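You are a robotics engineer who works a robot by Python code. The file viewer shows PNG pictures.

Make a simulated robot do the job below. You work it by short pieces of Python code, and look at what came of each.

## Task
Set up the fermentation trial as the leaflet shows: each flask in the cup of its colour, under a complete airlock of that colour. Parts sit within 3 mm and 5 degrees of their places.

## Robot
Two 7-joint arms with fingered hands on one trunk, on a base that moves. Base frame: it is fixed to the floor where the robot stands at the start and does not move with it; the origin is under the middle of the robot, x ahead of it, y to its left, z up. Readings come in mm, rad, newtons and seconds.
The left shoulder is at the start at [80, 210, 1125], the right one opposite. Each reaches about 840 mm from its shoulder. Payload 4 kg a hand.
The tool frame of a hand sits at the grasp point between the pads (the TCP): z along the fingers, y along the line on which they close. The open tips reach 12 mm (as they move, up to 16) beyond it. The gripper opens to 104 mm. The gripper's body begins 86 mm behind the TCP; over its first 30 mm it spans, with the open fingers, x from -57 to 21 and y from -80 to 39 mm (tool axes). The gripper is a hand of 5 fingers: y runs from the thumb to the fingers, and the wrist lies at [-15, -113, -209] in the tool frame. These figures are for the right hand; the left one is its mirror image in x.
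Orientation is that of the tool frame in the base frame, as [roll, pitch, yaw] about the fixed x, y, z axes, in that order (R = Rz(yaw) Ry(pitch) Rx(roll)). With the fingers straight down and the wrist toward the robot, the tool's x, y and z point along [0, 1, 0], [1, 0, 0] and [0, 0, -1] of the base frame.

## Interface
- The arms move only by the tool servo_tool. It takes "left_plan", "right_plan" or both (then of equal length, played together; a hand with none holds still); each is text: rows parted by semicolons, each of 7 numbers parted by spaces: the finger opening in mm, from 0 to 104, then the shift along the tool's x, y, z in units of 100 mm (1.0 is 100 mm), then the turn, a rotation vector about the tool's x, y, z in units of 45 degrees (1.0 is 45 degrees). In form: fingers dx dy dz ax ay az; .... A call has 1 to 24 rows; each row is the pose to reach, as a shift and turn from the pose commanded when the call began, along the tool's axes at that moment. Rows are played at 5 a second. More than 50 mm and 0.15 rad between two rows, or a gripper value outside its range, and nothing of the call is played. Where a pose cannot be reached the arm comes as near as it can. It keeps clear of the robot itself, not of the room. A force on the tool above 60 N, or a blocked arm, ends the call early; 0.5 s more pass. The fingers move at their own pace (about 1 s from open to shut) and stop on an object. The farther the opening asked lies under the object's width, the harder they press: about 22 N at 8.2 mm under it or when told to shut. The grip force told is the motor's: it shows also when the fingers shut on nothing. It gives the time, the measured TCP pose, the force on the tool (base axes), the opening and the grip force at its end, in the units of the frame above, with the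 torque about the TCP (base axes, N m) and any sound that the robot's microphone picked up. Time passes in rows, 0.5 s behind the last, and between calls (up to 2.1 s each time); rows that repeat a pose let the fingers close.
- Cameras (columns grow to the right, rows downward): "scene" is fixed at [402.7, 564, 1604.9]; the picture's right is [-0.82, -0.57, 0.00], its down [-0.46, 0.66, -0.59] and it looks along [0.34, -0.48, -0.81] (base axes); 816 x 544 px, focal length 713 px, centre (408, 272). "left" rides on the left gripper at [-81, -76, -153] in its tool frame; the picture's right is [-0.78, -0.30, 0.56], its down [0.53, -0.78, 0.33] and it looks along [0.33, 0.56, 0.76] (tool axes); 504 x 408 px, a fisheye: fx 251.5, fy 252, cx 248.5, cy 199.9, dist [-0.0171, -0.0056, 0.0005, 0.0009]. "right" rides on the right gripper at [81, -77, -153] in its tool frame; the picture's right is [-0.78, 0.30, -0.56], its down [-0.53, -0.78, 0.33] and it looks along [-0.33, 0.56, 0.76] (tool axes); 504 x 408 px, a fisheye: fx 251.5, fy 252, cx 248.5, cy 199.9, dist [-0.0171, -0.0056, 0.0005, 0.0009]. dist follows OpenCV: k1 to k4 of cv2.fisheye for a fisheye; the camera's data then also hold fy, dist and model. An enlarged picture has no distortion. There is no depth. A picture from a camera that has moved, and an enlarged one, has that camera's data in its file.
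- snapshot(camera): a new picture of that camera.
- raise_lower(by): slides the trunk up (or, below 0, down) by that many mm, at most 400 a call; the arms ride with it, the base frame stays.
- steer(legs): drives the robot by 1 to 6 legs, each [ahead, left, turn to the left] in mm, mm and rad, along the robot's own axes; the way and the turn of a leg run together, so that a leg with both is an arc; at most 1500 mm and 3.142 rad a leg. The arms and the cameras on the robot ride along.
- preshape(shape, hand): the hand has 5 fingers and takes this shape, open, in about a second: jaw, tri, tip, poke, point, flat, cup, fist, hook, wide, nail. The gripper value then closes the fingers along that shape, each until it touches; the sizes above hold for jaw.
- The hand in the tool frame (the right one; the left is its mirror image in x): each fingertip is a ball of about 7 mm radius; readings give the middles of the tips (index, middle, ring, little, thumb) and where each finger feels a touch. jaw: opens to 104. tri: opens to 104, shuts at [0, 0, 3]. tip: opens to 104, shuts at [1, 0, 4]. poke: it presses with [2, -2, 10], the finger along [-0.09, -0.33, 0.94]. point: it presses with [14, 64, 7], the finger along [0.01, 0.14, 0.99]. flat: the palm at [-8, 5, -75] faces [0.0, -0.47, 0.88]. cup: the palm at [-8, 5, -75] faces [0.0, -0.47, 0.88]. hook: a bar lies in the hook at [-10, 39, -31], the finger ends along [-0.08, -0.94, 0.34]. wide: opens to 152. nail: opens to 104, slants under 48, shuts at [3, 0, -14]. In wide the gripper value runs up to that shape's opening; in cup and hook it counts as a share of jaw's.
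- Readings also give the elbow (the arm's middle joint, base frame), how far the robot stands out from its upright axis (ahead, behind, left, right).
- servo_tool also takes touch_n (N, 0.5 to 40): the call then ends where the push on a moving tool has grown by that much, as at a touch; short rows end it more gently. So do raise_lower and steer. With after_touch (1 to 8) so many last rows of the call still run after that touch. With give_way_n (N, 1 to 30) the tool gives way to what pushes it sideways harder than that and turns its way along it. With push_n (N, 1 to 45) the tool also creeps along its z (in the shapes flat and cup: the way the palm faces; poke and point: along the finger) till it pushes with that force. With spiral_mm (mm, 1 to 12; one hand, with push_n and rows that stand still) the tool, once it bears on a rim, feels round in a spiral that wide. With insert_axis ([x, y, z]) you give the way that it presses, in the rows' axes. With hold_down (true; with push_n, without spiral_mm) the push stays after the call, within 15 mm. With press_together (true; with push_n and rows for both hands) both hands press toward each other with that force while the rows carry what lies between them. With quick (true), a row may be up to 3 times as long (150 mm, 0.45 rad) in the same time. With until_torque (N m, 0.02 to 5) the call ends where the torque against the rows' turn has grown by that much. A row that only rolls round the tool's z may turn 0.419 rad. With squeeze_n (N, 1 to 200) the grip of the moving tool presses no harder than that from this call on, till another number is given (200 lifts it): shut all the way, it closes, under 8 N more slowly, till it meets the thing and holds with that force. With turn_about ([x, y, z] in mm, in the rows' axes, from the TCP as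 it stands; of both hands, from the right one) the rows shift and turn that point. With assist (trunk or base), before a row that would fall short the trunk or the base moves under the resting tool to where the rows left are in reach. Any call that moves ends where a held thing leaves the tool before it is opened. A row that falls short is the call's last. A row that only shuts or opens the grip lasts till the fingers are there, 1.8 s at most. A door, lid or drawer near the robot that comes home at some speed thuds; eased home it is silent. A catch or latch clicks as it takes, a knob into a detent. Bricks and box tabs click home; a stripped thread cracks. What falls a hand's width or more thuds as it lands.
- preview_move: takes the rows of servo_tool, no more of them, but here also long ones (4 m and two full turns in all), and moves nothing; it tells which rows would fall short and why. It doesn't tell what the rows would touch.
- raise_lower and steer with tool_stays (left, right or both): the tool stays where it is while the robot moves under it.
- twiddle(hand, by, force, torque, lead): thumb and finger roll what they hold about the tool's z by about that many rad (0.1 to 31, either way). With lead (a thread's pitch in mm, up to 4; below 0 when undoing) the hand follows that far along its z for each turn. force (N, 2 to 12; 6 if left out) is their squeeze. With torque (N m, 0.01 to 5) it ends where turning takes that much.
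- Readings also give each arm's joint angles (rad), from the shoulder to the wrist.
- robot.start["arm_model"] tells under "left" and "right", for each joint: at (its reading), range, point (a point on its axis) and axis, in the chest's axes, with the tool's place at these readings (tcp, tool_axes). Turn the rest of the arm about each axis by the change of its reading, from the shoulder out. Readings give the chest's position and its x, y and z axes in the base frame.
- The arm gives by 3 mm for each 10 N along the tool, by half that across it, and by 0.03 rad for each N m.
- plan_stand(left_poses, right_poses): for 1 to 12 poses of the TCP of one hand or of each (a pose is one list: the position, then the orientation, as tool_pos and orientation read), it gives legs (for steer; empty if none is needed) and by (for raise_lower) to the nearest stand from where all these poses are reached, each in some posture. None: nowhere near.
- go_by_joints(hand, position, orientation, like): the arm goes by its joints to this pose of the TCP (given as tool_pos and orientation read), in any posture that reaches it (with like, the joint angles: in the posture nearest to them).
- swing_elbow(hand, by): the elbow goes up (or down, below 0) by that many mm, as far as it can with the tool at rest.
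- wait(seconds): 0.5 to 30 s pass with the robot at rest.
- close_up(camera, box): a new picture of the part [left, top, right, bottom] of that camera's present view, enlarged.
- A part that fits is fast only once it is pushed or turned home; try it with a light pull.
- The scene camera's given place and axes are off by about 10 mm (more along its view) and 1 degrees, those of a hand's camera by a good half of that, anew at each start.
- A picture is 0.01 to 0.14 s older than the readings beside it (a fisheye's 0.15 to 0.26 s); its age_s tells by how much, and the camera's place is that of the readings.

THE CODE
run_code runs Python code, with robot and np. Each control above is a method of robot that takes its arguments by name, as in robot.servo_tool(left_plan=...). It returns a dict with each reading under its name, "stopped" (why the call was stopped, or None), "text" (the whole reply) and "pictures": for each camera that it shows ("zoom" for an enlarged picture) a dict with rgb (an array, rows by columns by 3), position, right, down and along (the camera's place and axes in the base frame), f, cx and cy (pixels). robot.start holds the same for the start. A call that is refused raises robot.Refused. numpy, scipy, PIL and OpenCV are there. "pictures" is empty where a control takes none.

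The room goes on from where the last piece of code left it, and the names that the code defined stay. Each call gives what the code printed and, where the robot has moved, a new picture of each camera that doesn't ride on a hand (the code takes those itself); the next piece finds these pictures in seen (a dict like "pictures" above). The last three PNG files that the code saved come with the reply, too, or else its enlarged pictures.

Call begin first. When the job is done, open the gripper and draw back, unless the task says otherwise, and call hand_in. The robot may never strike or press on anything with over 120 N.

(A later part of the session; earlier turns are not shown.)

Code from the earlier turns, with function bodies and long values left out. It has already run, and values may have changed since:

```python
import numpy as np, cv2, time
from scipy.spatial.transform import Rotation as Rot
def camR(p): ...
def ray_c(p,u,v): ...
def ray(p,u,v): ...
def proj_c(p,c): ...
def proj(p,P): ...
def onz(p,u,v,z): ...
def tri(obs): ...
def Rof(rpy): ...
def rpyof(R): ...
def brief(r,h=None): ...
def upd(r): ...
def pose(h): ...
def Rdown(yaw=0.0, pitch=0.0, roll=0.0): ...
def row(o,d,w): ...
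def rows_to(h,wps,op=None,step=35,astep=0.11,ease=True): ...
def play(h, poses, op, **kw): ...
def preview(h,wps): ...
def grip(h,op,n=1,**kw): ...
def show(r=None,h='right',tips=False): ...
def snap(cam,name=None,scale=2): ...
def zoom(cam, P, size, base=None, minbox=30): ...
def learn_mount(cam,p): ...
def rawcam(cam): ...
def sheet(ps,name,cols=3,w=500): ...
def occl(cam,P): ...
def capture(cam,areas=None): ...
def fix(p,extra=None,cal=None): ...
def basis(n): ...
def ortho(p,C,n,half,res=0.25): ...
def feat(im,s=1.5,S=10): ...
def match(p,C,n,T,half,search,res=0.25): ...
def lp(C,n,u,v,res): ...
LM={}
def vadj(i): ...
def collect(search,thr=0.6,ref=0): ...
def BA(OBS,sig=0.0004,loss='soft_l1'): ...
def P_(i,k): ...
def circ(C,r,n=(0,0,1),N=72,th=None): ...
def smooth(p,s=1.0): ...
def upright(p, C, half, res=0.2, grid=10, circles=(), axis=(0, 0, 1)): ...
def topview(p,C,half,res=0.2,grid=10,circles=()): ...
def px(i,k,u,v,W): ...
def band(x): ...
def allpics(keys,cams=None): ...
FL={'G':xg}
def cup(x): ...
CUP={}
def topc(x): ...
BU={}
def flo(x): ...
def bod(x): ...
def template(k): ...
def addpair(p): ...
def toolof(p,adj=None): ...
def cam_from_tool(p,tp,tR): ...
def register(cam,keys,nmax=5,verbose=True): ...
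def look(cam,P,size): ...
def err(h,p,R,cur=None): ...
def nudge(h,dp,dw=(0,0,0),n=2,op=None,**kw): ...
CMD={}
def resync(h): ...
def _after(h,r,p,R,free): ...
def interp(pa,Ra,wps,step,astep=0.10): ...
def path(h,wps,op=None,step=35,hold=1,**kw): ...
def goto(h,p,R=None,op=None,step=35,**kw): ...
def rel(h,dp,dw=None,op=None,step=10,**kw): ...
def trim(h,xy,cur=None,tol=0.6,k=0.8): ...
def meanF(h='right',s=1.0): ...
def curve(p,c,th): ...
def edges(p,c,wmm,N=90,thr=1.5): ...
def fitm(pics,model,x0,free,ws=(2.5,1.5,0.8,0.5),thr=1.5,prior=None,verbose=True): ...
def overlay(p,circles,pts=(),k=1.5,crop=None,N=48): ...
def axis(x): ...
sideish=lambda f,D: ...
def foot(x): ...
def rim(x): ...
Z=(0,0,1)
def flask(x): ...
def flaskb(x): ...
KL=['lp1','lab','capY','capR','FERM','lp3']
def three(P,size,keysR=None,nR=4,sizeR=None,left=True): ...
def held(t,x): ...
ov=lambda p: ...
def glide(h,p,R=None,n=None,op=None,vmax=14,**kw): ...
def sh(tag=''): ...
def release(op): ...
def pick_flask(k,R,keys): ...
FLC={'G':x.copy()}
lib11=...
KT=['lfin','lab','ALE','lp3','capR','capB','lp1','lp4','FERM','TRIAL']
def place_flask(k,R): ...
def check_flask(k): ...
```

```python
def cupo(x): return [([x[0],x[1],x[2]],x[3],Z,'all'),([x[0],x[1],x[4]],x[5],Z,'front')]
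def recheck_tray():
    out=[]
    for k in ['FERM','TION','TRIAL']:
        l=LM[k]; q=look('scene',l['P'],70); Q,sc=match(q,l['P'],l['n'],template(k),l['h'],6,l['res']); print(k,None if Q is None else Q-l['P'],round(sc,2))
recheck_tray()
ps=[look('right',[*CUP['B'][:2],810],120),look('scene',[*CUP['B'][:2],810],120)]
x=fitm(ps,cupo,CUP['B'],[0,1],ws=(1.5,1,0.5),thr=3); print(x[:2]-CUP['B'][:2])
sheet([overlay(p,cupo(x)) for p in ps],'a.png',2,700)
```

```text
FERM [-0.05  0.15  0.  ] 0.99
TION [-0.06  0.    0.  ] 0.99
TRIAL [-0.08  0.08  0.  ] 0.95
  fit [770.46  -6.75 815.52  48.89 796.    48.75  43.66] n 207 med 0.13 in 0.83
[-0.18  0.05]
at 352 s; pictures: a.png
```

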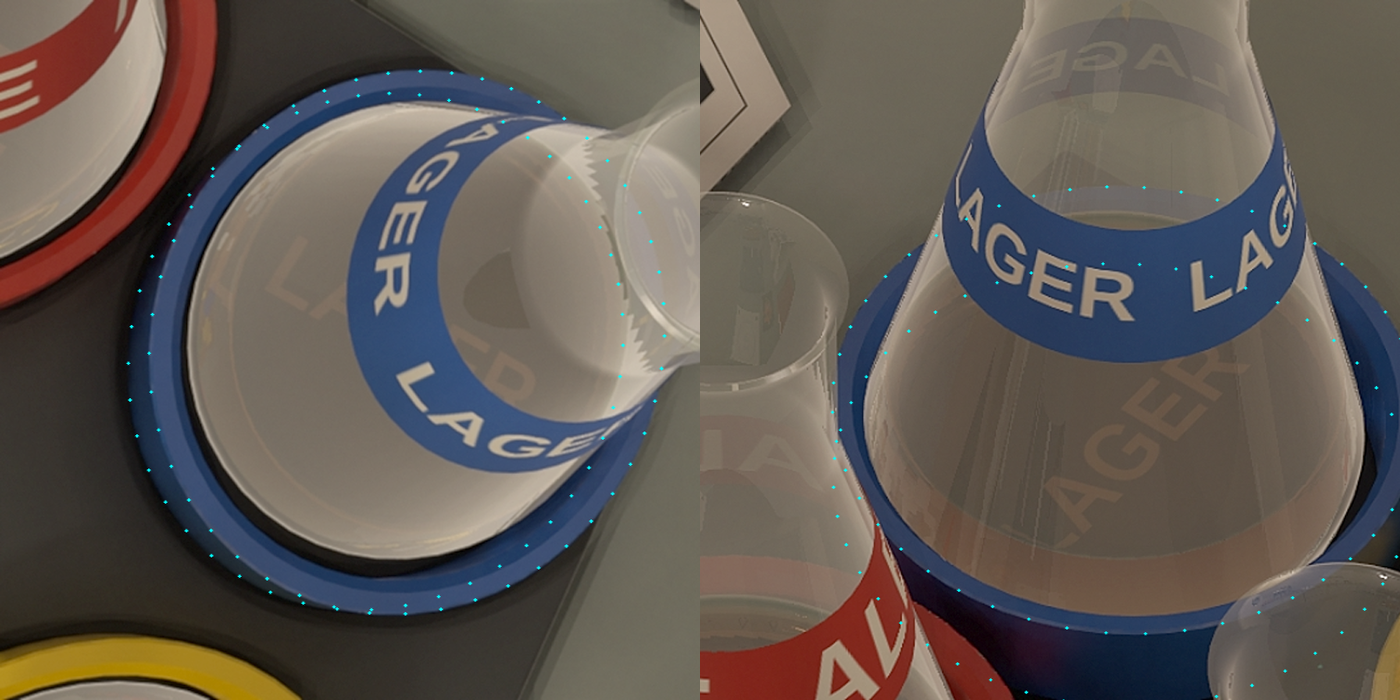

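```python
f=FLC['B'][:2]
glide('right',[*f,955],Rdown(0)); 
r=goto('right',[*f,921],Rdown(0),step=6,touch_n=6); sh()
for i in range(2):
    t=register('right',KT,3); e=trim('right',f,t,tol=0.5); print(e)
    if np.linalg.norm(e)<0.5: break
grip('right',44); grip('right',0,squeeze_n=5); sh(); grip('right',0,squeeze_n=16); meanF(); sh()
rel('right',[0,0,3.5],step=1); print(meanF())
def meas_fl(k):
    c=CUP[k][:2]; t,ps=three([*c,870],150,KT,3)
    x=fitm([ps[0],ps[2]],flaskb,[*c,t[0][2]-127.7,0,0],range(5),ws=(3,2,1,0.6),thr=2); print('off',x[:2]-c); return x
x=meas_fl('B'); d=x[:2]-CUP['B'][:2]
rel('right',[-d[0],0,0],step=0.7); print(meanF(s=2)); x=meas_fl('B')
```

```text
t 355.7 pos [773.9, -5.7, 920.8] ori [3.139, -0.003, 1.576] F [-0.3, -0.4, -0.4] open 60.4 grip 0.1 elb [362.9, -80.8, 1095.0] []
  reg right ['lfin', 'lab', 'lp3'] res [0.04 0.05 0.02] tool [773.57  -5.86 920.45] minus reading [-0.33 -0.16 -0.35] rot mrad [-0.51 -0.08 -0.09]
[-0.77 -0.88]
  reg right ['lfin', 'lab', 'lp3'] res [0.04 0.05 0.03] tool [773.21  -6.01 920.8 ] minus reading [-0.59 -0.31 -0.1 ] rot mrad [-0.38 -0.04 -0.17]
[-0.4  -0.73]
 t 359.0 pos [772.0, -8.2, 921.0] ori [3.139, -0.003, 1.576] F [0.5, 0.1, -0.1] open 28.3 grip 4.4 elb [361.5, -83.0, 1092.4] ['right_touch: [[6.0, 17.5, 3.9], [-6.5, 17.2, 3.2], -, -, [-0.7, -17.5, 2.4]]']
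 t 360.7 pos [772.1, -8.3, 921.0] ori [3.139, -0.003, 1.575] F [-0.6, 0.1, -1.0] open 25.5 grip 16.3 elb [361.5, -83.0, 1092.4] ['right_touch: [[6.8, 15.5, 3.7], [-5.6, 16.8, 2.7], -, -, [0.3, -16.9, 2.9]]']
[-0.39 -0.1  -2.06]
  reg right ['lfin', 'lab', 'lp3'] res [0.05 0.1  0.09] tool [772.56  -8.16 923.21] minus reading [ 0.46 -0.36 -0.59] rot mrad [ 0.03 -0.33  0.27]
  fit [773.2   -8.17 796.39   0.32   0.28] n 164 med 0.03 in 0.99
off [ 2.56 -1.37]
[ 0.13 -0.06 -2.09]
  reg right ['lfin', 'lab', 'lp3'] res [0.07 0.08 0.12] tool [769.55  -7.64 923.27] minus reading [-0.05  0.76 -1.03] rot mrad [-0.34  0.04 -0.24]
  fit [769.69  -7.31 796.04   0.57  -0.01] n 162 med 0.03 in 0.99
off [-0.96 -0.51]
at 367 s; pictures: scene, 626_zoom.png, 627_zoom.png, 628_zoom.png
```

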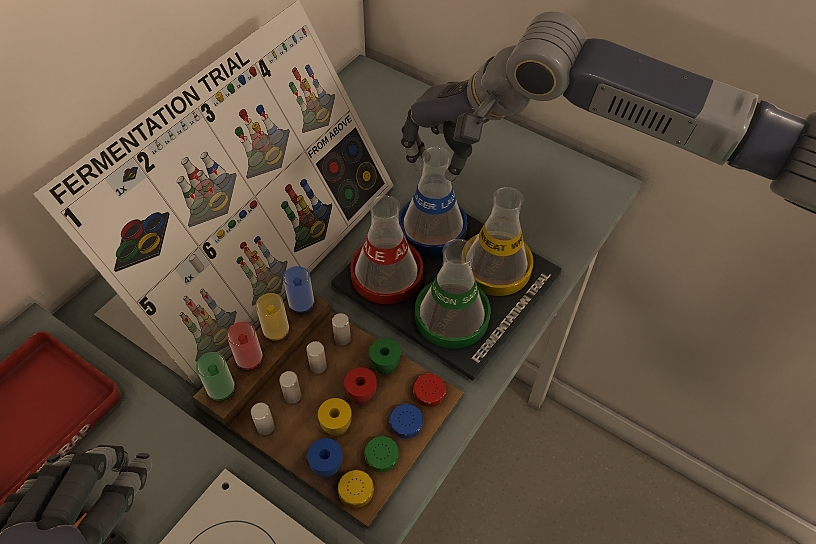

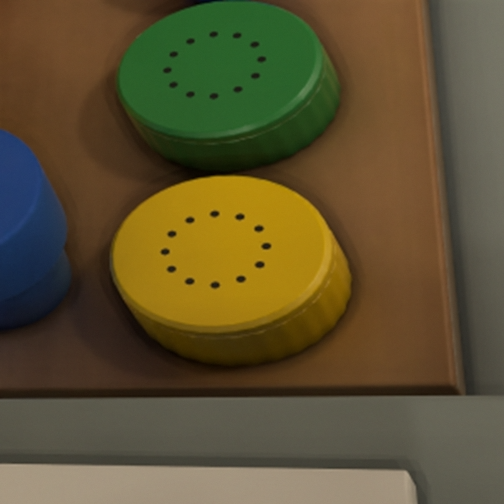

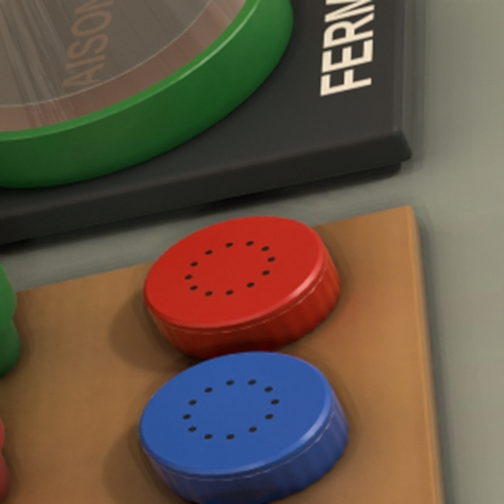

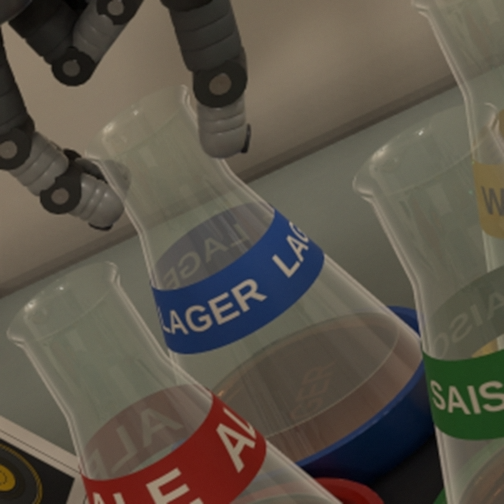

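```python
rel('right',[0.5,0.3,-2.5],step=0.7); F=meanF(); print(F)
for i in range(5):
    if F[2]>-0.4: break
    rel('right',[0,0,-1.0],step=0.6); F=meanF(); print(F)
assert F[2]>-0.4
release(62); glide('right',CMD['right'][0]+[0,0,80]); sh()
glide('right',[800,-20,1040],Rdown(15)); meanF(s=0.5)
t=register('right',KT,5); register('left',KL,4)
ims=[]
for k in 'GYRB':
    c=CUP[k][:2]; ps=[look(cam,[*c,885],140) for cam in ('right','scene','left')]
    x=fitm(ps,flaskb,[*(FLC[k][:2] if k!='B' else c),792.8,0,0],range(3),ws=(2,1,0.6),thr=2); FLC[k]=x; print(k,'off cup centre',x[:2]-c)
    ims+=[overlay(p,flask(x)+[([x[0],x[1],936],19)]) for p in ps if p is not None]
sheet(ims,'a.png',6,330)
```

```text
[-0.02  0.11 -2.27]
[ 0.06 -0.18 -1.06]
[-0.03 -0.02 -1.03]
[-0.22  0.16  1.97]
 t 381.1 pos [770.0, -7.4, 1000.1] ori [3.139, -0.003, 1.576] F [-0.2, 0.1, -0.7] open 63.8 grip 0.1 elb [375.2, -103.5, 1125.7] []
  reg right ['lfin', 'lab', 'lp3', 'lp1', 'lp4'] res [0.1  0.11 0.11 0.07 0.1 ] tool [ 800.44  -20.27 1040.1 ] minus reading [-0.06  0.33 -0.2 ] rot mrad [-0.88  0.36  1.17]
  reg left ['lp1', 'lab', 'capY', 'capR'] res [0.03 0.01 0.04 0.06] tool [ 659.22  556.91 1080.32] minus reading [-0.78  0.11  0.12] rot mrad [ 0.89  0.13 -0.92]
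  fit [665.66 104.28 793.22   0.     0.  ] n 242 med 0.06 in 0.99
G off cup centre [-0.33  1.16]
  fit [660.74  -1.44 792.8    0.     0.  ] n 245 med 0.09 in 0.90
Y off cup centre [ 0.19 -0.49]
  fit [776.29  98.14 793.1    0.     0.  ] n 246 med 0.04 in 1.00
R off cup centre [0.23 0.82]
  fit [771.21  -6.53 792.95   0.     0.  ] n 244 med 0.04 in 1.00
B off cup centre [0.57 0.27]
at 384 s; pictures: scene, a.png
```

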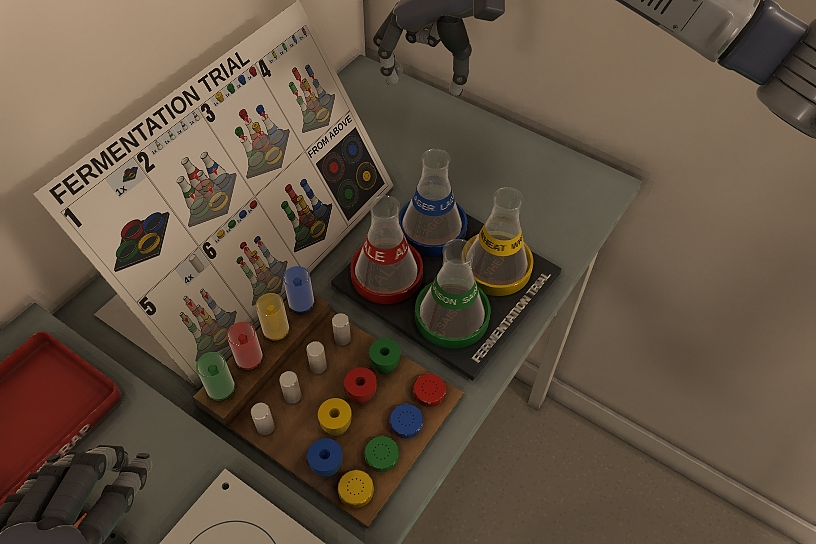

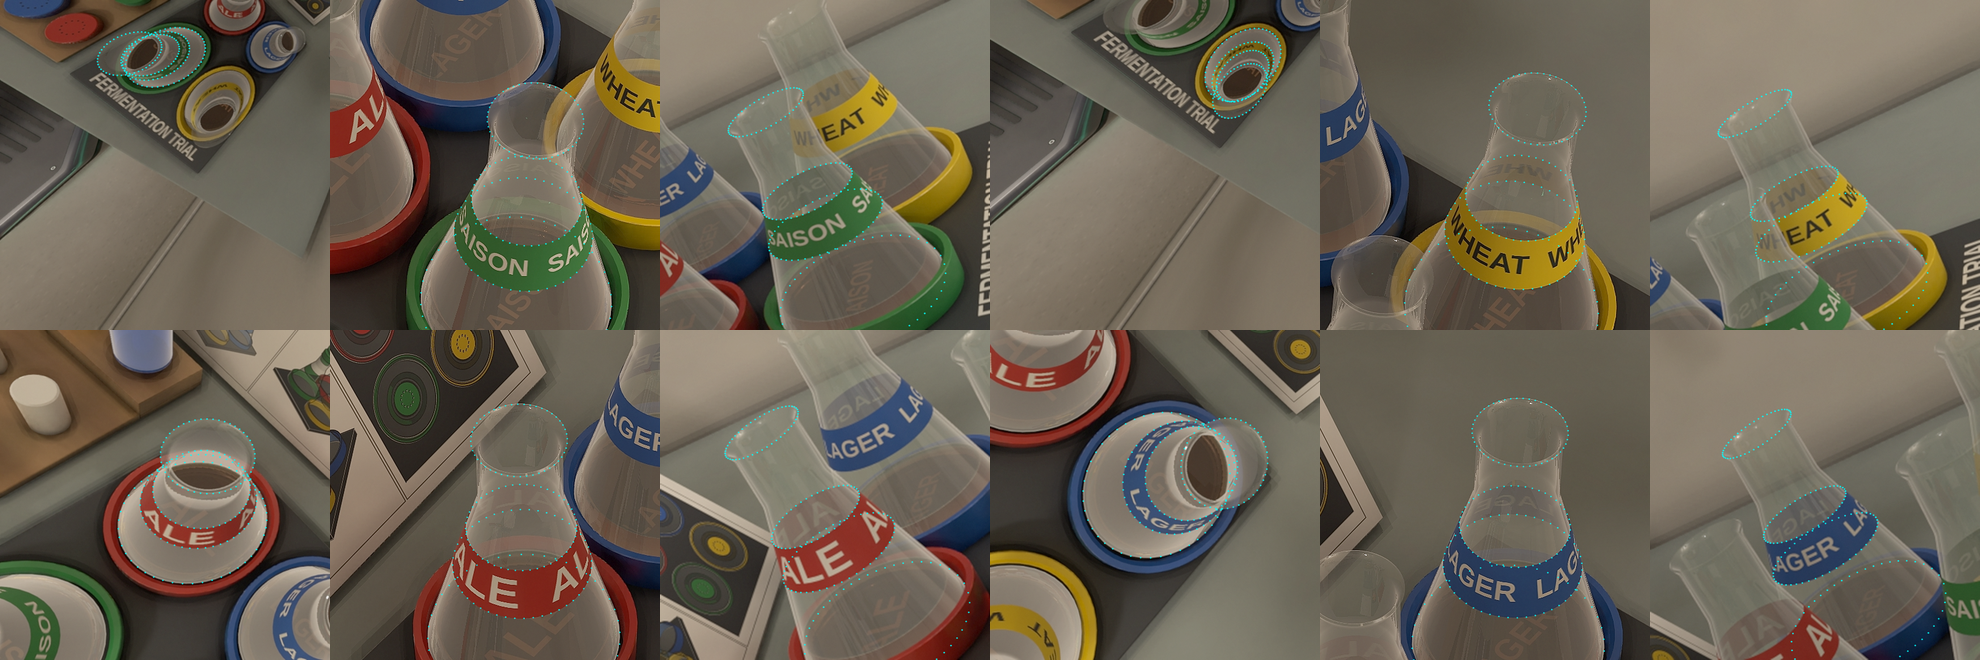

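```python
lib12=r'''
KB=['capY','capR','capG','capB','lp1','lfin','lp3','lab','FERM']
def approach(xy,z,R,op,keys=KB,zh=1010,zc=None):
    p=CMD['right'][0]
    if p[2]<zh-5: glide('right',[p[0],p[1],zh],vmax=25)
    glide('right',[*xy,zh],R,op=op,vmax=30)
    glide('right',[*xy,zc or z+32],R,vmax=25); 
    t=register('right',keys,3); e=trim('right',xy,t,tol=0.8)
    r=rel('right',[0,0,z-t[0][2]],step=5,touch_n=6); assert not r['stopped']
    for i in range(3):
        t=register('right',keys,3); e=np.r_[xy,z]-t[0]; print('  err',-e)
        if np.linalg.norm(e[:2])<0.7 and abs(e[2])<1.2: break
        if i<2: rel('right',e*0.75)
    sh(); return t
def close(o,sq):
    grip('right',o); grip('right',0,squeeze_n=4); sh('soft'); grip('right',0,squeeze_n=sq); meanF(); sh('firm')
'''
open('lib12.py','w').write(lib12); exec(lib12)
t=approach(BU['Y'][:2],818.5,Rdown(0),54)
P=[*BU['Y'][:2],815]
register('left',KL,4,verbose=False)
sheet([look('right',P,100),look('scene',P,130),look('left',P,130)],'a.png',3,600)
```

```text
reg right ['capY', 'capR', 'capG'] res [0.02 0.02 0.02] tool [697.58 310.52 849.51] minus reading [0.68 0.12 0.11] rot mrad [-0.18  0.3   0.32]
  reg right ['capY', 'capR', 'capG'] res [0.04 0.06 0.02] tool [695.76 309.54 818.63] minus reading [ 0.26  0.84 -0.17] rot mrad [0.58 1.23 0.96]
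  err [-1.19 -0.36  0.13]
  reg right ['capY', 'capR', 'capG'] res [0.05 0.04 0.02] tool [696.78 309.94 818.39] minus reading [-0.32  0.54 -1.21] rot mrad [0.52 0.36 0.1 ]
  err [-0.16  0.04 -0.11]
 t 395.7 pos [697.1, 309.4, 819.6] ori [-3.141, 0.003, 1.571] F [0.4, -0.9, 0.1] open 54.2 grip 0.1 elb [454.5, 22.1, 1061.0] []
at 396 s; pictures: scene, a.png
```

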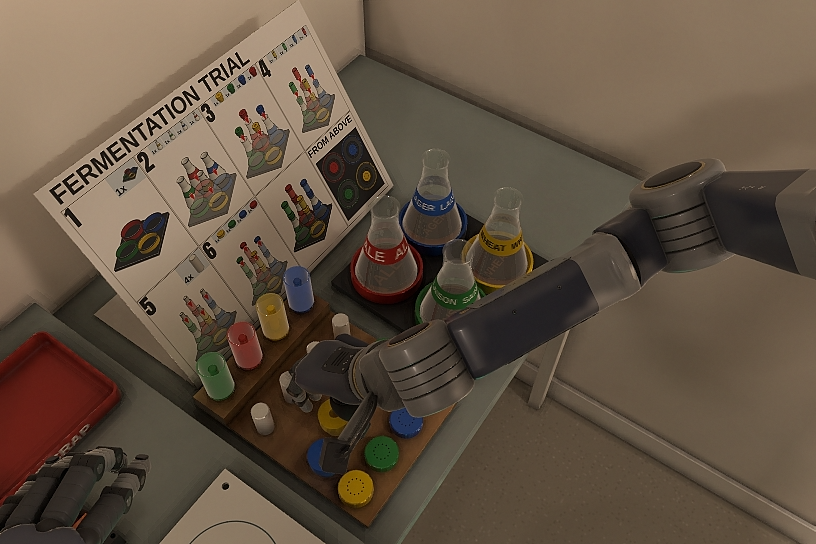

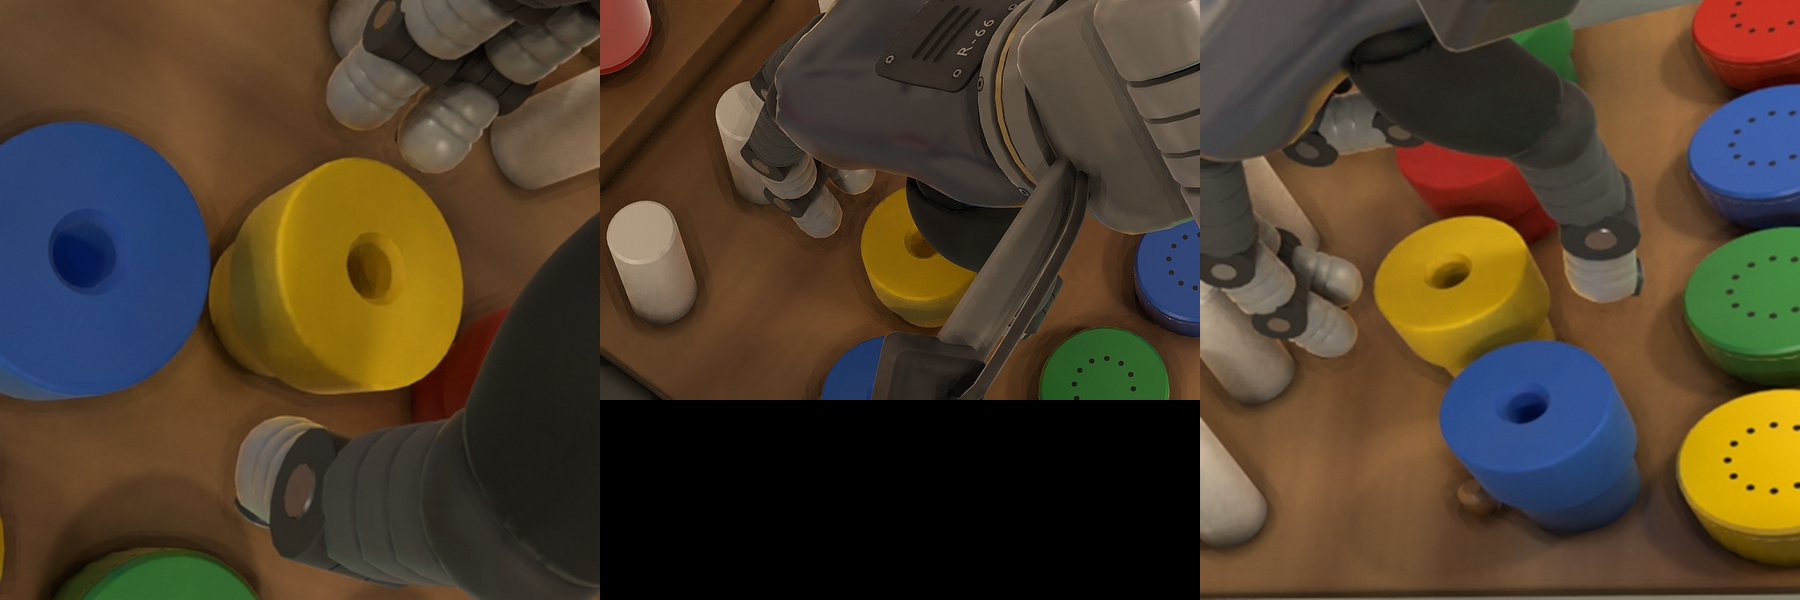

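```python
close(43,18)
r=rel('right',[0,0,20],step=3,touch_n=8); sh(); print(meanF())
glide('right',CMD['right'][0]*[1,1,0]+[0,0,1000],vmax=25)
glide('right',[690,260,1080],vmax=25); meanF(); sh()
t,ps=three(pose('right')[0]-[0,0,12],70,['lp1','lp3','lfin','capY','capR'])
sheet(ps,'a.png',3,600)
C=t[0]-[0,0,12]
sheet([upright(p,C,(30,30),0.08,5) for p in ps],'b.png',3,700)
```

```text
soft t 397.7 pos [696.9, 309.5, 819.7] ori [3.14, 0.003, 1.571] F [-0.4, -0.6, -0.2] open 33.1 grip 3.3 elb [454.5, 22.1, 1061.0] ['right_touch: [[6.1, 16.9, 2.9], [-6.2, 18.4, 4.1], -, -, [-1.7, -18.8, 3.5]]']
firm t 399.4 pos [697.0, 309.4, 819.6] ori [3.14, 0.003, 1.571] F [-0.4, 0.1, -0.3] open 30.0 grip 18.2 elb [454.5, 22.1, 1061.0] ['right_touch: [[7.5, 16.5, 3.0], [-6.6, 18.2, 4.1], -, -, [-1.4, -18.4, 2.9]]']
 t 401.7 pos [697.9, 308.6, 838.4] ori [3.14, 0.003, 1.571] F [1.2, -0.4, 1.1] open 29.3 grip 18.1 elb [463.0, 16.5, 1066.5] ['right_touch: [[7.4, 17.4, 3.2], [-6.3, 18.2, 4.2], -, -, [-0.9, -19.0, 3.4]]']
[ 0.   -0.25 -0.52]
 t 408.6 pos [689.5, 260.7, 1079.4] ori [3.14, 0.003, 1.571] F [0.2, -0.7, -0.3] open 29.1 grip 17.9 elb [509.3, -17.5, 1155.5] ['right_touch: [[7.2, 17.1, 3.1], [-7.0, 17.5, 3.9], -, -, [-1.6, -18.7, 3.2]]']
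  reg right ['lp1', 'capY', 'capR'] res [0.02 0.06 0.04] tool [ 690.51  260.02 1079.42] minus reading [ 1.01 -0.68  0.02] rot mrad [0.39 1.46 1.06]
at 409 s; pictures: scene, a.png
```

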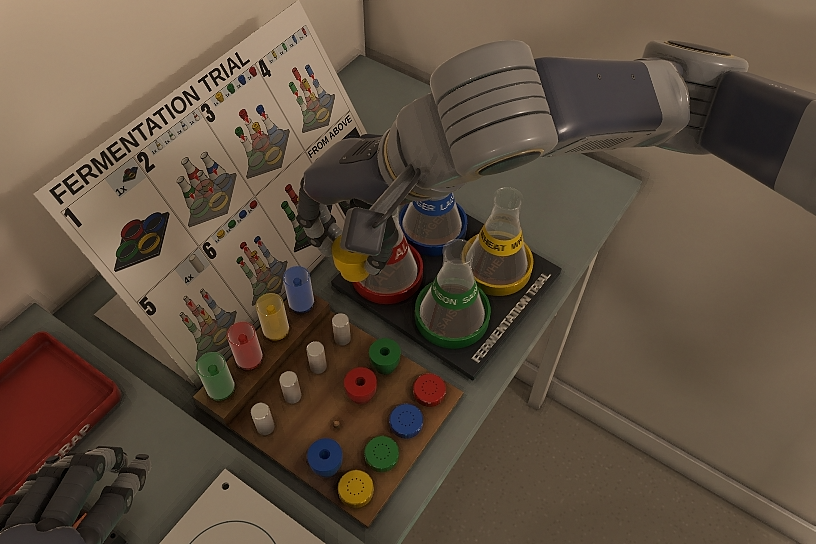

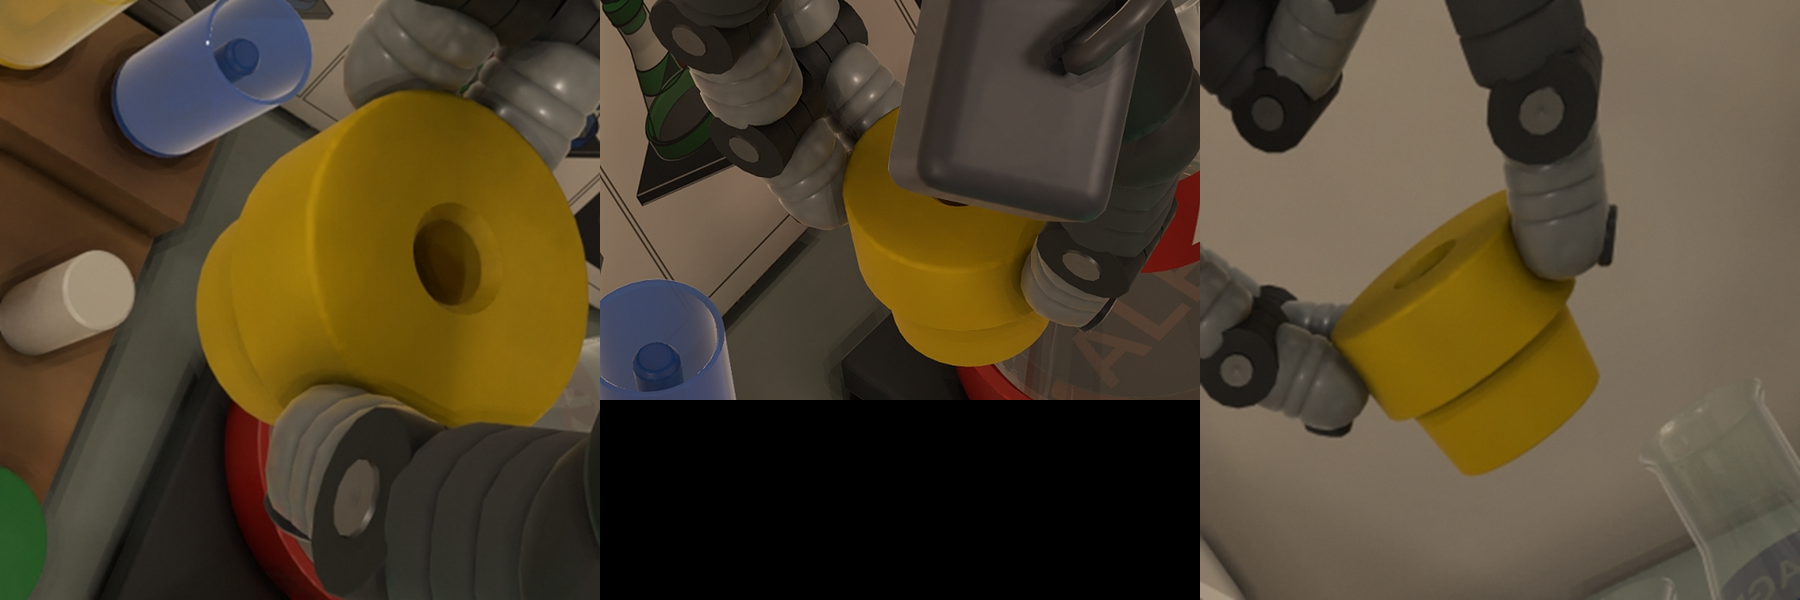

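View /workdir/runs/start0/b.png

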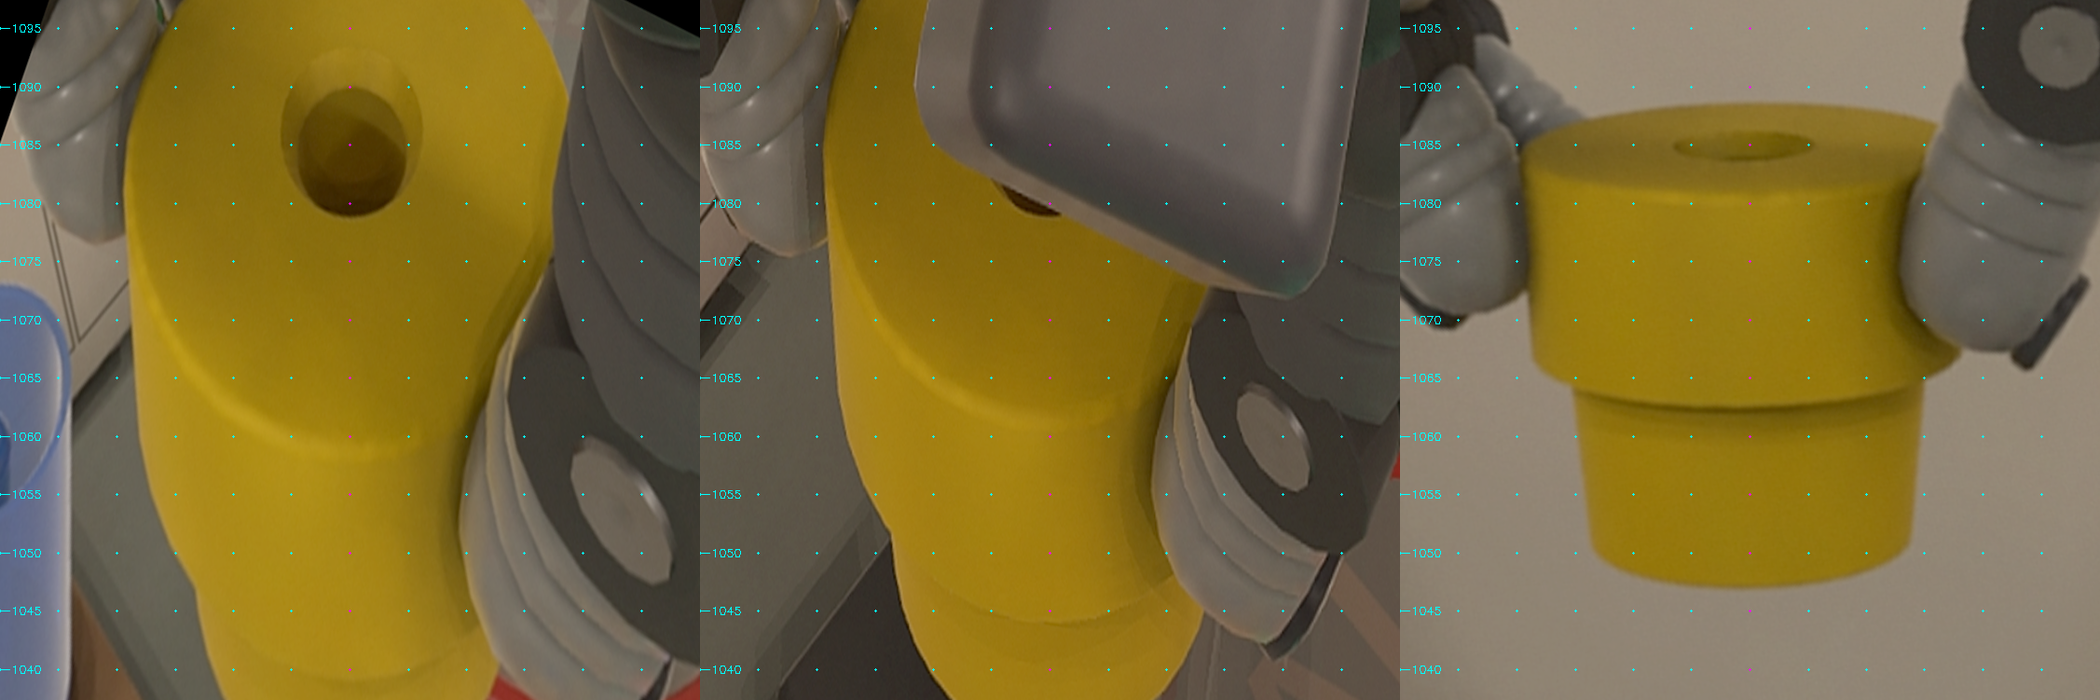

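```python
def bungm(x):
    n=axis(x); o=np.array(x[:3]); g=x[5:] if len(x)>5 else BG
    return [(o,19.5,n,'all'),(o,g[0],n,'all'),(o-g[1]*n,g[2],n,'front'),(o-g[3]*n,g[4],n,'front')]
x=fitm(ps,bungm,[*t[0][:2],1084.7,0,0,6.05,17.4,18.7,33.3,13.7],range(10),ws=(1.2,0.8,0.5),thr=1.5); BG=x[5:]; print(held(t,x))
ims=[overlay(p,bungm(x)) for p in ps]
hp,hn=held(t,x)
f=FLC['Y'][:2]; R=Rdown(0)
glide('right',[*f,1050],R,vmax=25); glide('right',[*(f-(R@hp)[:2]),976],R); meanF(); sh()
t,ps=three([*f,955],100,KT)
x=fitm(ps,bungm,[*(t[0]+t[1]@hp),0,0],range(5),ws=(1.5,0.8,0.5),thr=1.5); print(held(t,x), 'plug end off',(x[:3]-33.3*axis(x))[:2]-f)
sheet(ims+[overlay(p,bungm(x)+[([*f,936],19)]) for p in ps],'a.png',3,600)
```

```text
fit [ 691.54  258.68 1084.49    1.63   -1.23    6.21   17.58   18.43   33.82   13.48] n 629 med 0.07 in 0.81
(array([-1.35,  1.04, -5.07]), array([-0.02,  0.03, -1.  ]))
 t 417.2 pos [660.3, -0.0, 975.8] ori [3.14, 0.003, 1.571] F [0.0, -0.4, -1.1] open 29.1 grip 18.2 elb [274.1, -81.0, 1073.1] ['right_touch: [[7.8, 17.4, 3.2], [-9.0, 18.2, 4.0], -, -, [-1.9, -18.8, 2.8]]']
  reg right ['lfin', 'lab', 'lp3', 'capR'] res [0.1  0.07 0.1  0.04] tool [660.25   0.3  975.12] minus reading [-0.05  0.3  -0.68] rot mrad [0.69 2.47 0.54]
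  fit [661.65  -1.47 979.84   2.09  -1.27] n 719 med 0.10 in 0.82
(array([-1.78,  1.39, -4.73]), array([-0.02,  0.04, -1.  ])) plug end off [-0.3   0.71]
at 417 s; pictures: scene, a.png
```

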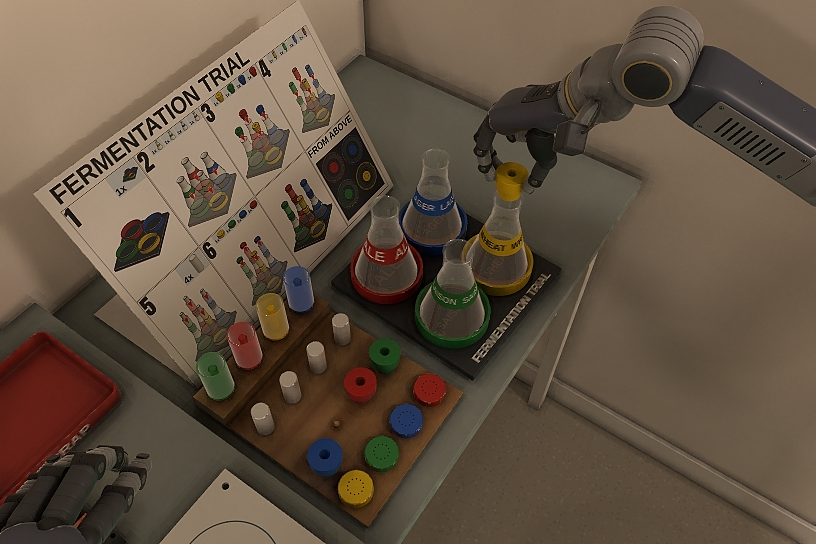

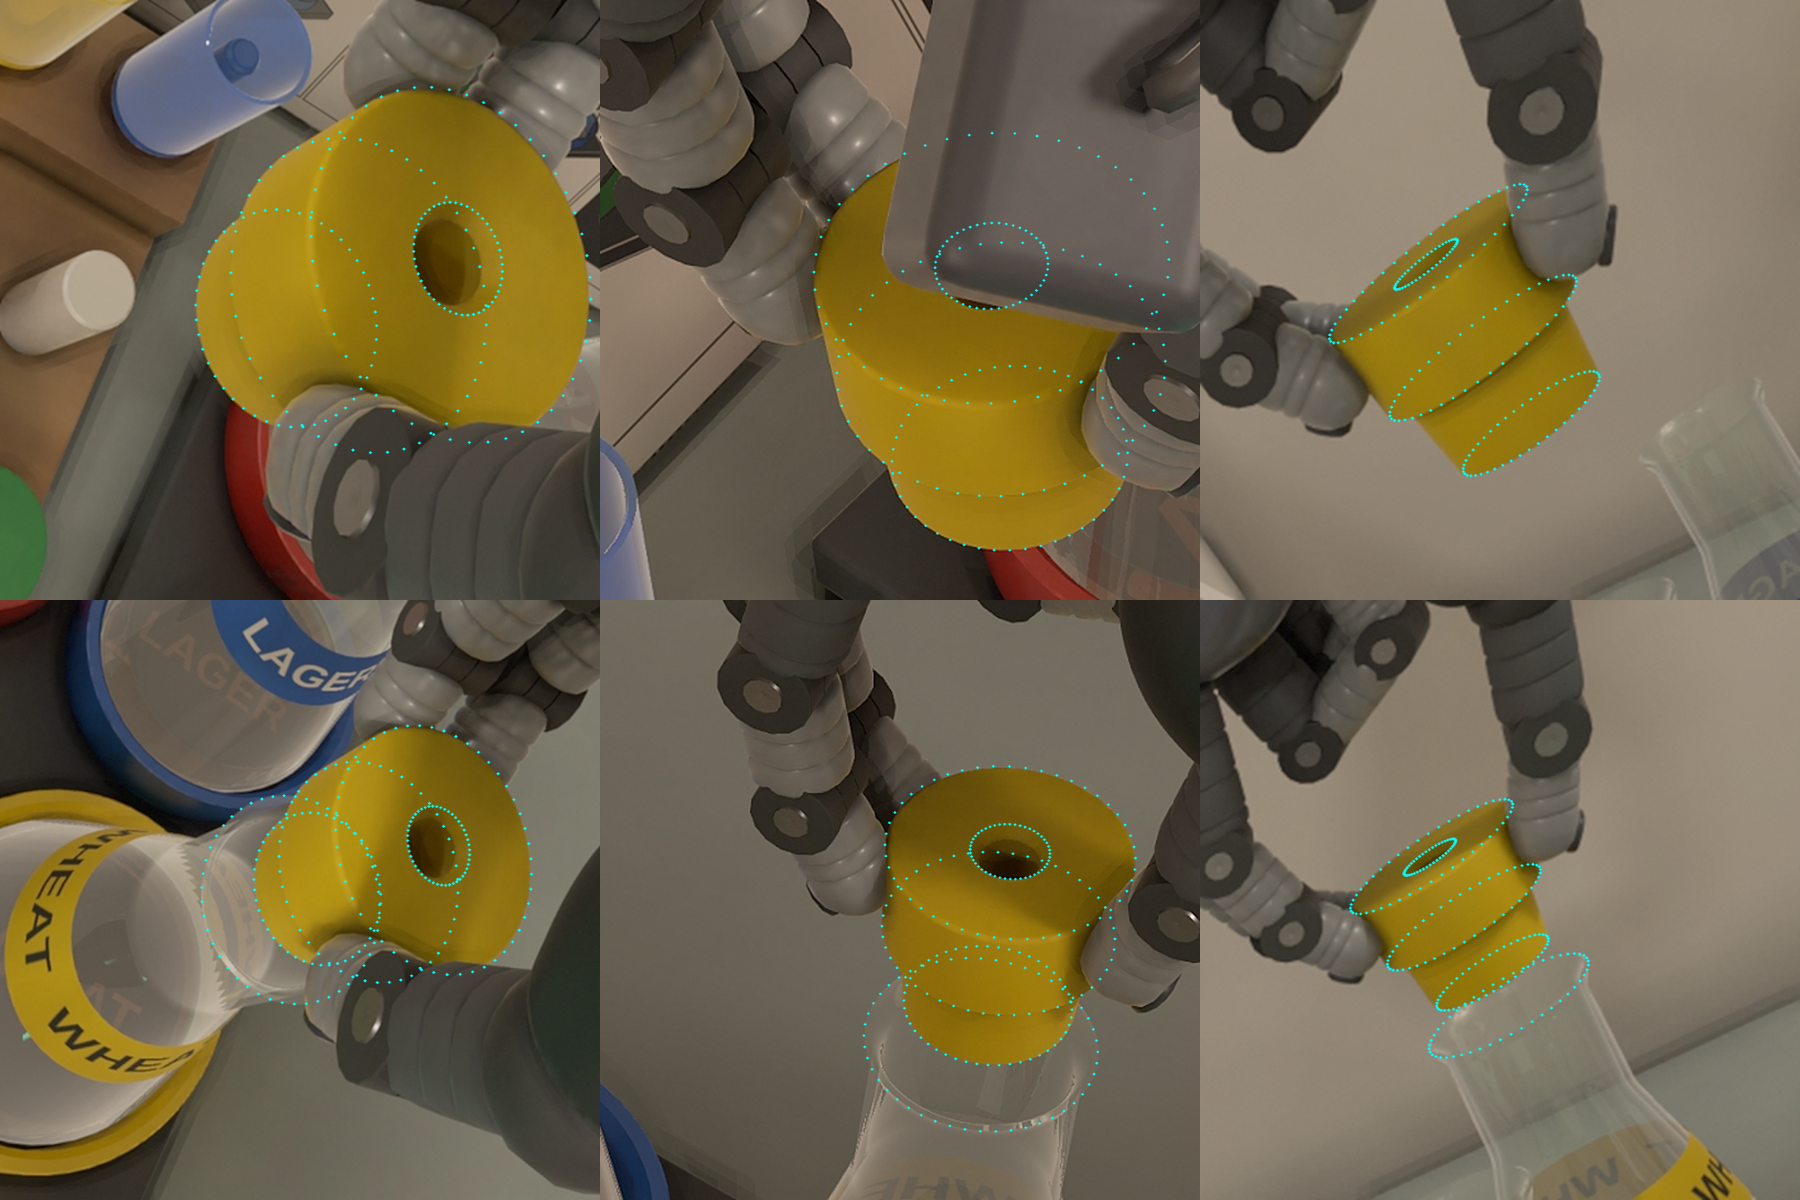

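```python
lib13=r'''
def align(t,x,xy,d=0.,dz=0.,k=1.0,rot=True):
    # turn the held part upright about the point d below its origin and bring that point over xy
    n=axis(x); P=np.array(x[:3])-d*n; w=np.cross(n,[0,0,1.]); w=w/max(np.linalg.norm(w),1e-9)*np.arccos(n[2]) if rot else np.zeros(3)
    Rw=Rot.from_rotvec(w).as_matrix(); newtcp=P+Rw@(t[0]-P)+np.r_[(np.array(xy)-P[:2])*k,dz]
    return rel('right',newtcp-t[0],w,step=2.5)
def meas(model,xy,z,size,hp,hn=None,keys=None,ws=(1.5,0.8,0.5),thr=1.5,free=range(5)):
    meanF(s=0.5); t,ps=three([*xy,z],size,keys or KT)
    n=np.array([0,0,1.]) if hn is None else t[1]@hn
    x=fitm(ps,model,[*(t[0]+t[1]@hp),np.degrees(np.arctan2(n[0],n[2])),np.degrees(np.arctan2(n[1],n[2]))],free,ws=ws,thr=thr)
    return t,ps,x
'''
open('lib13.py','w').write(lib13); exec(lib13)
hp,hn=held(t,x)
align(t,x,f,25,dz=-5)
t,ps,x=meas(bungm,f,955,100,hp,hn); print('off',(x[:3]-25*axis(x))[:2]-f)
e=(x[:3]-25*axis(x))[:2]-f
rel('right',[-e[0],-e[1],-6],step=1.5,touch_n=5); sh(); print(meanF())
for i in range(4):
    r=rel('right',[0,0,-4],step=1.2,touch_n=5); F=meanF(); sh(); print(F)
    if r['stopped'] or F[2]>3: break
t,ps,x=meas(bungm,f,945,100,hp,hn); print('off',(x[:3]-25*axis(x))[:2]-f,held(t,x))
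sheet([overlay(p,bungm(x)+[([*f,936],19)]) for p in ps],'a.png',3,600)
```

```text
reg right ['lfin', 'lab', 'lp3', 'capR'] res [0.05 0.07 0.11 0.05] tool [658.89   0.39 969.42] minus reading [0.99 0.49 0.12] rot mrad [ 1.05  0.08 -1.82]
  fit [659.94  -1.19 974.27   0.01  -0.7 ] n 726 med 0.09 in 0.79
off [-0.8   0.56]
 t 421.0 pos [659.4, -3.1, 964.0] ori [3.108, 0.022, 1.572] F [0.8, 0.3, -0.3] open 28.7 grip 18.0 elb [263.5, -68.5, 1060.9] ['right_touch: [[6.7, 16.4, 4.2], [-9.6, 17.0, 4.0], -, -, [-0.7, -19.4, 2.6]]']
[ 0.08 -0.18 -0.17]
 t 424.6 pos [661.0, -0.2, 960.5] ori [3.108, 0.02, 1.572] F [0.1, -0.3, -0.7] open 29.0 grip 17.9 elb [266.3, -68.2, 1061.9] ['right_touch: [[8.3, 16.9, 3.5], [-6.7, 17.8, 4.0], -, -, [0.2, -18.1, 3.6]]']
[ 0.03  0.1  -0.3 ]
 t 427.2 pos [659.6, -0.9, 957.6] ori [3.108, 0.02, 1.572] F [-0.5, -0.6, -0.7] open 29.0 grip 18.1 elb [260.1, -64.3, 1060.7] ['right_touch: [[8.2, 17.5, 4.3], [-7.6, 17.8, 4.2], -, -, [0.3, -18.8, 2.9]]']
[ 0.02  0.1  -0.3 ]
 t 429.8 pos [660.0, -1.0, 953.0] ori [3.108, 0.02, 1.572] F [-0.3, 0.9, -0.6] open 29.0 grip 18.3 elb [258.3, -64.2, 1060.1] ['right_touch: [[7.7, 17.4, 3.9], [-6.9, 17.6, 4.3], -, -, [0.0, -19.5, 2.7]]']
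[ 0.13  0.1  -0.23]
 t 432.4 pos [660.2, 0.1, 949.3] ori [3.11, 0.022, 1.572] F [0.3, -0.4, 1.6] open 29.0 grip 18.6 elb [257.0, -63.4, 1058.3] ['right_touch: [[7.3, 16.9, 2.8], [-7.9, 17.7, 4.4], -, -, [1.0, -19.4, 3.2]]']
[ 0.68 -0.3   1.16]
  reg right ['lfin', 'lab', 'lp3', 'capR'] res [0.07 0.12 0.09 0.05] tool [660.    -0.07 948.86] minus reading [-0.2  -0.47 -0.54] rot mrad [ 1.43  0.08 -2.25]
  fit [660.78  -1.99 953.67  -0.06  -0.96] n 731 med 0.12 in 0.80
off [ 0.06 -0.12] (array([-2.01,  0.93, -4.75]), array([-0.04,  0.03, -1.  ]))
at 433 s; pictures: scene, a.png
```

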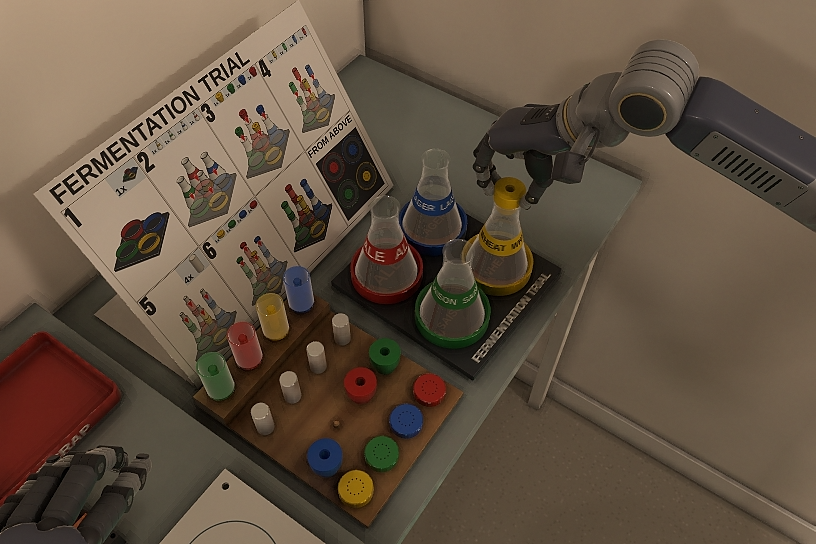

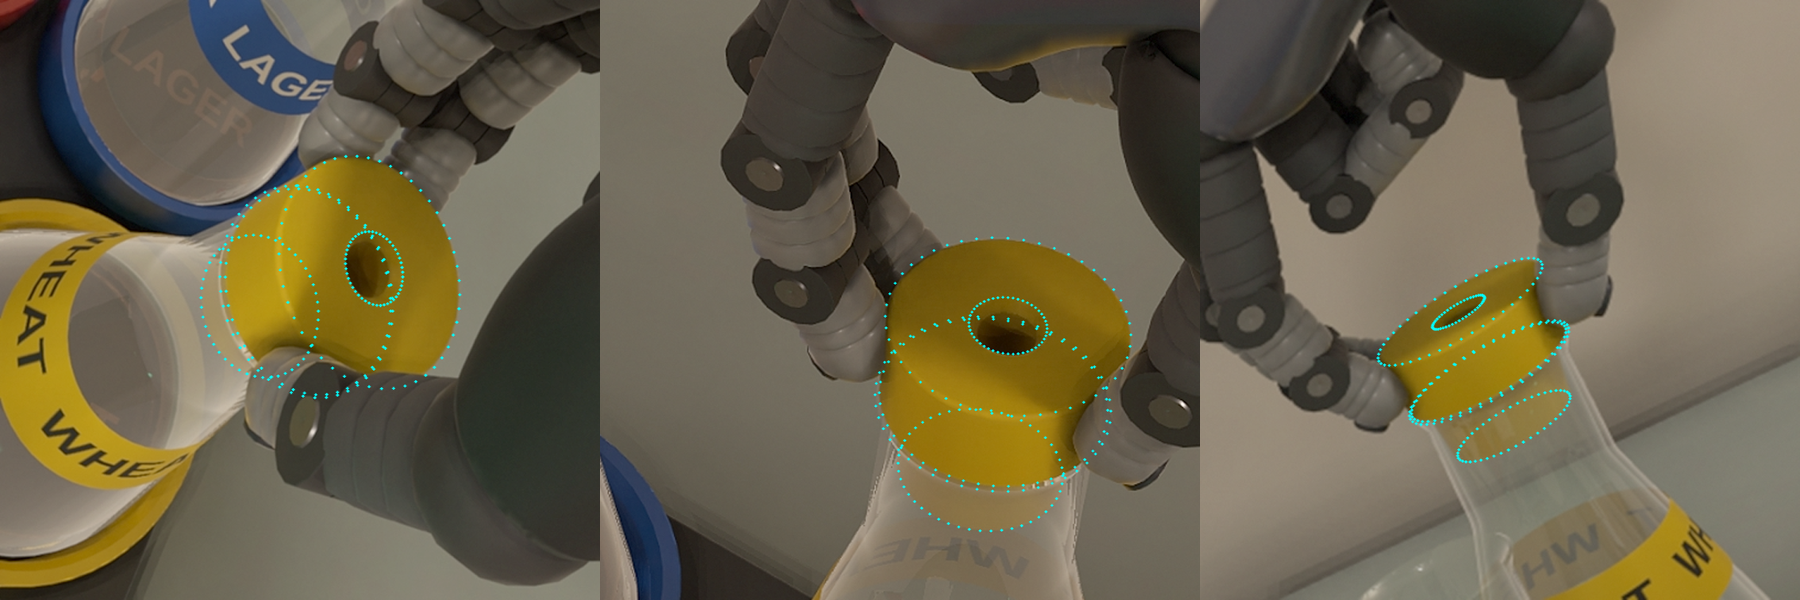

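```python
for i in range(6):
    r=rel('right',[0,0,-1.2],step=0.6); F=meanF(); sh(); print(F)
    if F[2]>12: break
t,ps,x=meas(bungm,f,945,100,hp,hn); print('off',(x[:3]-25*axis(x))[:2]-f,held(t,x))
sheet([overlay(p,bungm(x)+[([*f,936],19)]) for p in ps],'a.png',3,600)
```

```text
t 435.2 pos [660.1, 0.2, 948.9] ori [3.11, 0.022, 1.57] F [0.0, 0.7, 2.5] open 29.9 grip 17.4 elb [257.0, -63.4, 1058.3] ['right_touch: [[7.5, 16.1, 3.0], [-8.4, 18.3, 4.3], -, -, [-0.6, -18.7, 2.6]]']
[-0.15  0.81  2.85]
 t 437.5 pos [660.4, -0.3, 949.0] ori [3.108, 0.022, 1.57] F [-1.4, -0.1, 5.4] open 30.4 grip 18.5 elb [256.5, -61.5, 1058.2] ['right_touch: [[7.5, 16.0, 2.6], [-8.2, 18.1, 2.9], -, -, [-1.9, -19.2, 3.1]]']
[-0.3   0.53  5.8 ]
 t 439.8 pos [660.4, -0.4, 948.8] ori [3.107, 0.02, 1.572] F [0.1, 0.4, 6.9] open 30.4 grip 18.4 elb [256.5, -61.5, 1058.2] ['right_touch: [[6.8, 15.5, 3.7], [-7.8, 18.1, 3.4], -, -, [-1.3, -19.4, 3.6]]']
[-0.02  0.22  7.18]
 t 442.1 pos [660.3, -0.2, 948.6] ori [3.106, 0.021, 1.57] F [0.7, 1.1, 9.6] open 30.4 grip 18.3 elb [258.7, -60.5, 1058.8] ['right_touch: [[6.9, 15.7, 3.5], [-7.8, 17.8, 2.5], -, -, [-0.5, -19.2, 2.4]]']
[ 0.54 -0.22  9.11]
OFF by [0.6  0.37 5.74] [1.3  1.14 0.35] ["right joints allow a turn about the tool's z of: [1.396, -3.316]"]
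 t 444.4 pos [660.5, -0.4, 948.6] ori [3.106, 0.021, 1.573] F [-1.2, -0.1, 10.5] open 30.1 grip 18.1 elb [257.6, -62.1, 1059.9] ['right_touch: [[7.0, 16.1, 3.7], [-7.6, 18.8, 2.6], -, -, [-1.1, -19.4, 3.4]]']
[-0.2   0.23  9.51]
OFF by [0.3  0.07 5.54] [-0.7   0.14  0.37] ["right joints allow a turn about the tool's z of: [1.396, -3.316]", 'heard: snap']
 t 446.7 pos [660.2, -0.6, 947.2] ori [3.105, 0.023, 1.571] F [-0.7, 0.3, 11.5] open 30.3 grip 18.0 elb [258.8, -63.8, 1055.3] ['right_touch: [[7.2, 16.3, 3.1], [-7.8, 16.9, 2.3], -, -, [-1.6, -18.8, 3.6]]']
[ 0.08  0.12 11.5 ]
  reg right ['lfin', 'lab', 'lp3', 'capR'] res [0.04 0.06 0.12 0.03] tool [660.18  -0.04 947.16] minus reading [-0.02  0.46 -0.14] rot mrad [0.26 1.33 0.28]
  fit [660.64  -2.18 953.62   0.27  -0.91] n 737 med 0.10 in 0.74
off [-0.22 -0.34] (array([-2.28,  0.71, -6.39]), array([-0.04,  0.04, -1.  ]))
at 447 s; pictures: scene, a.png
```

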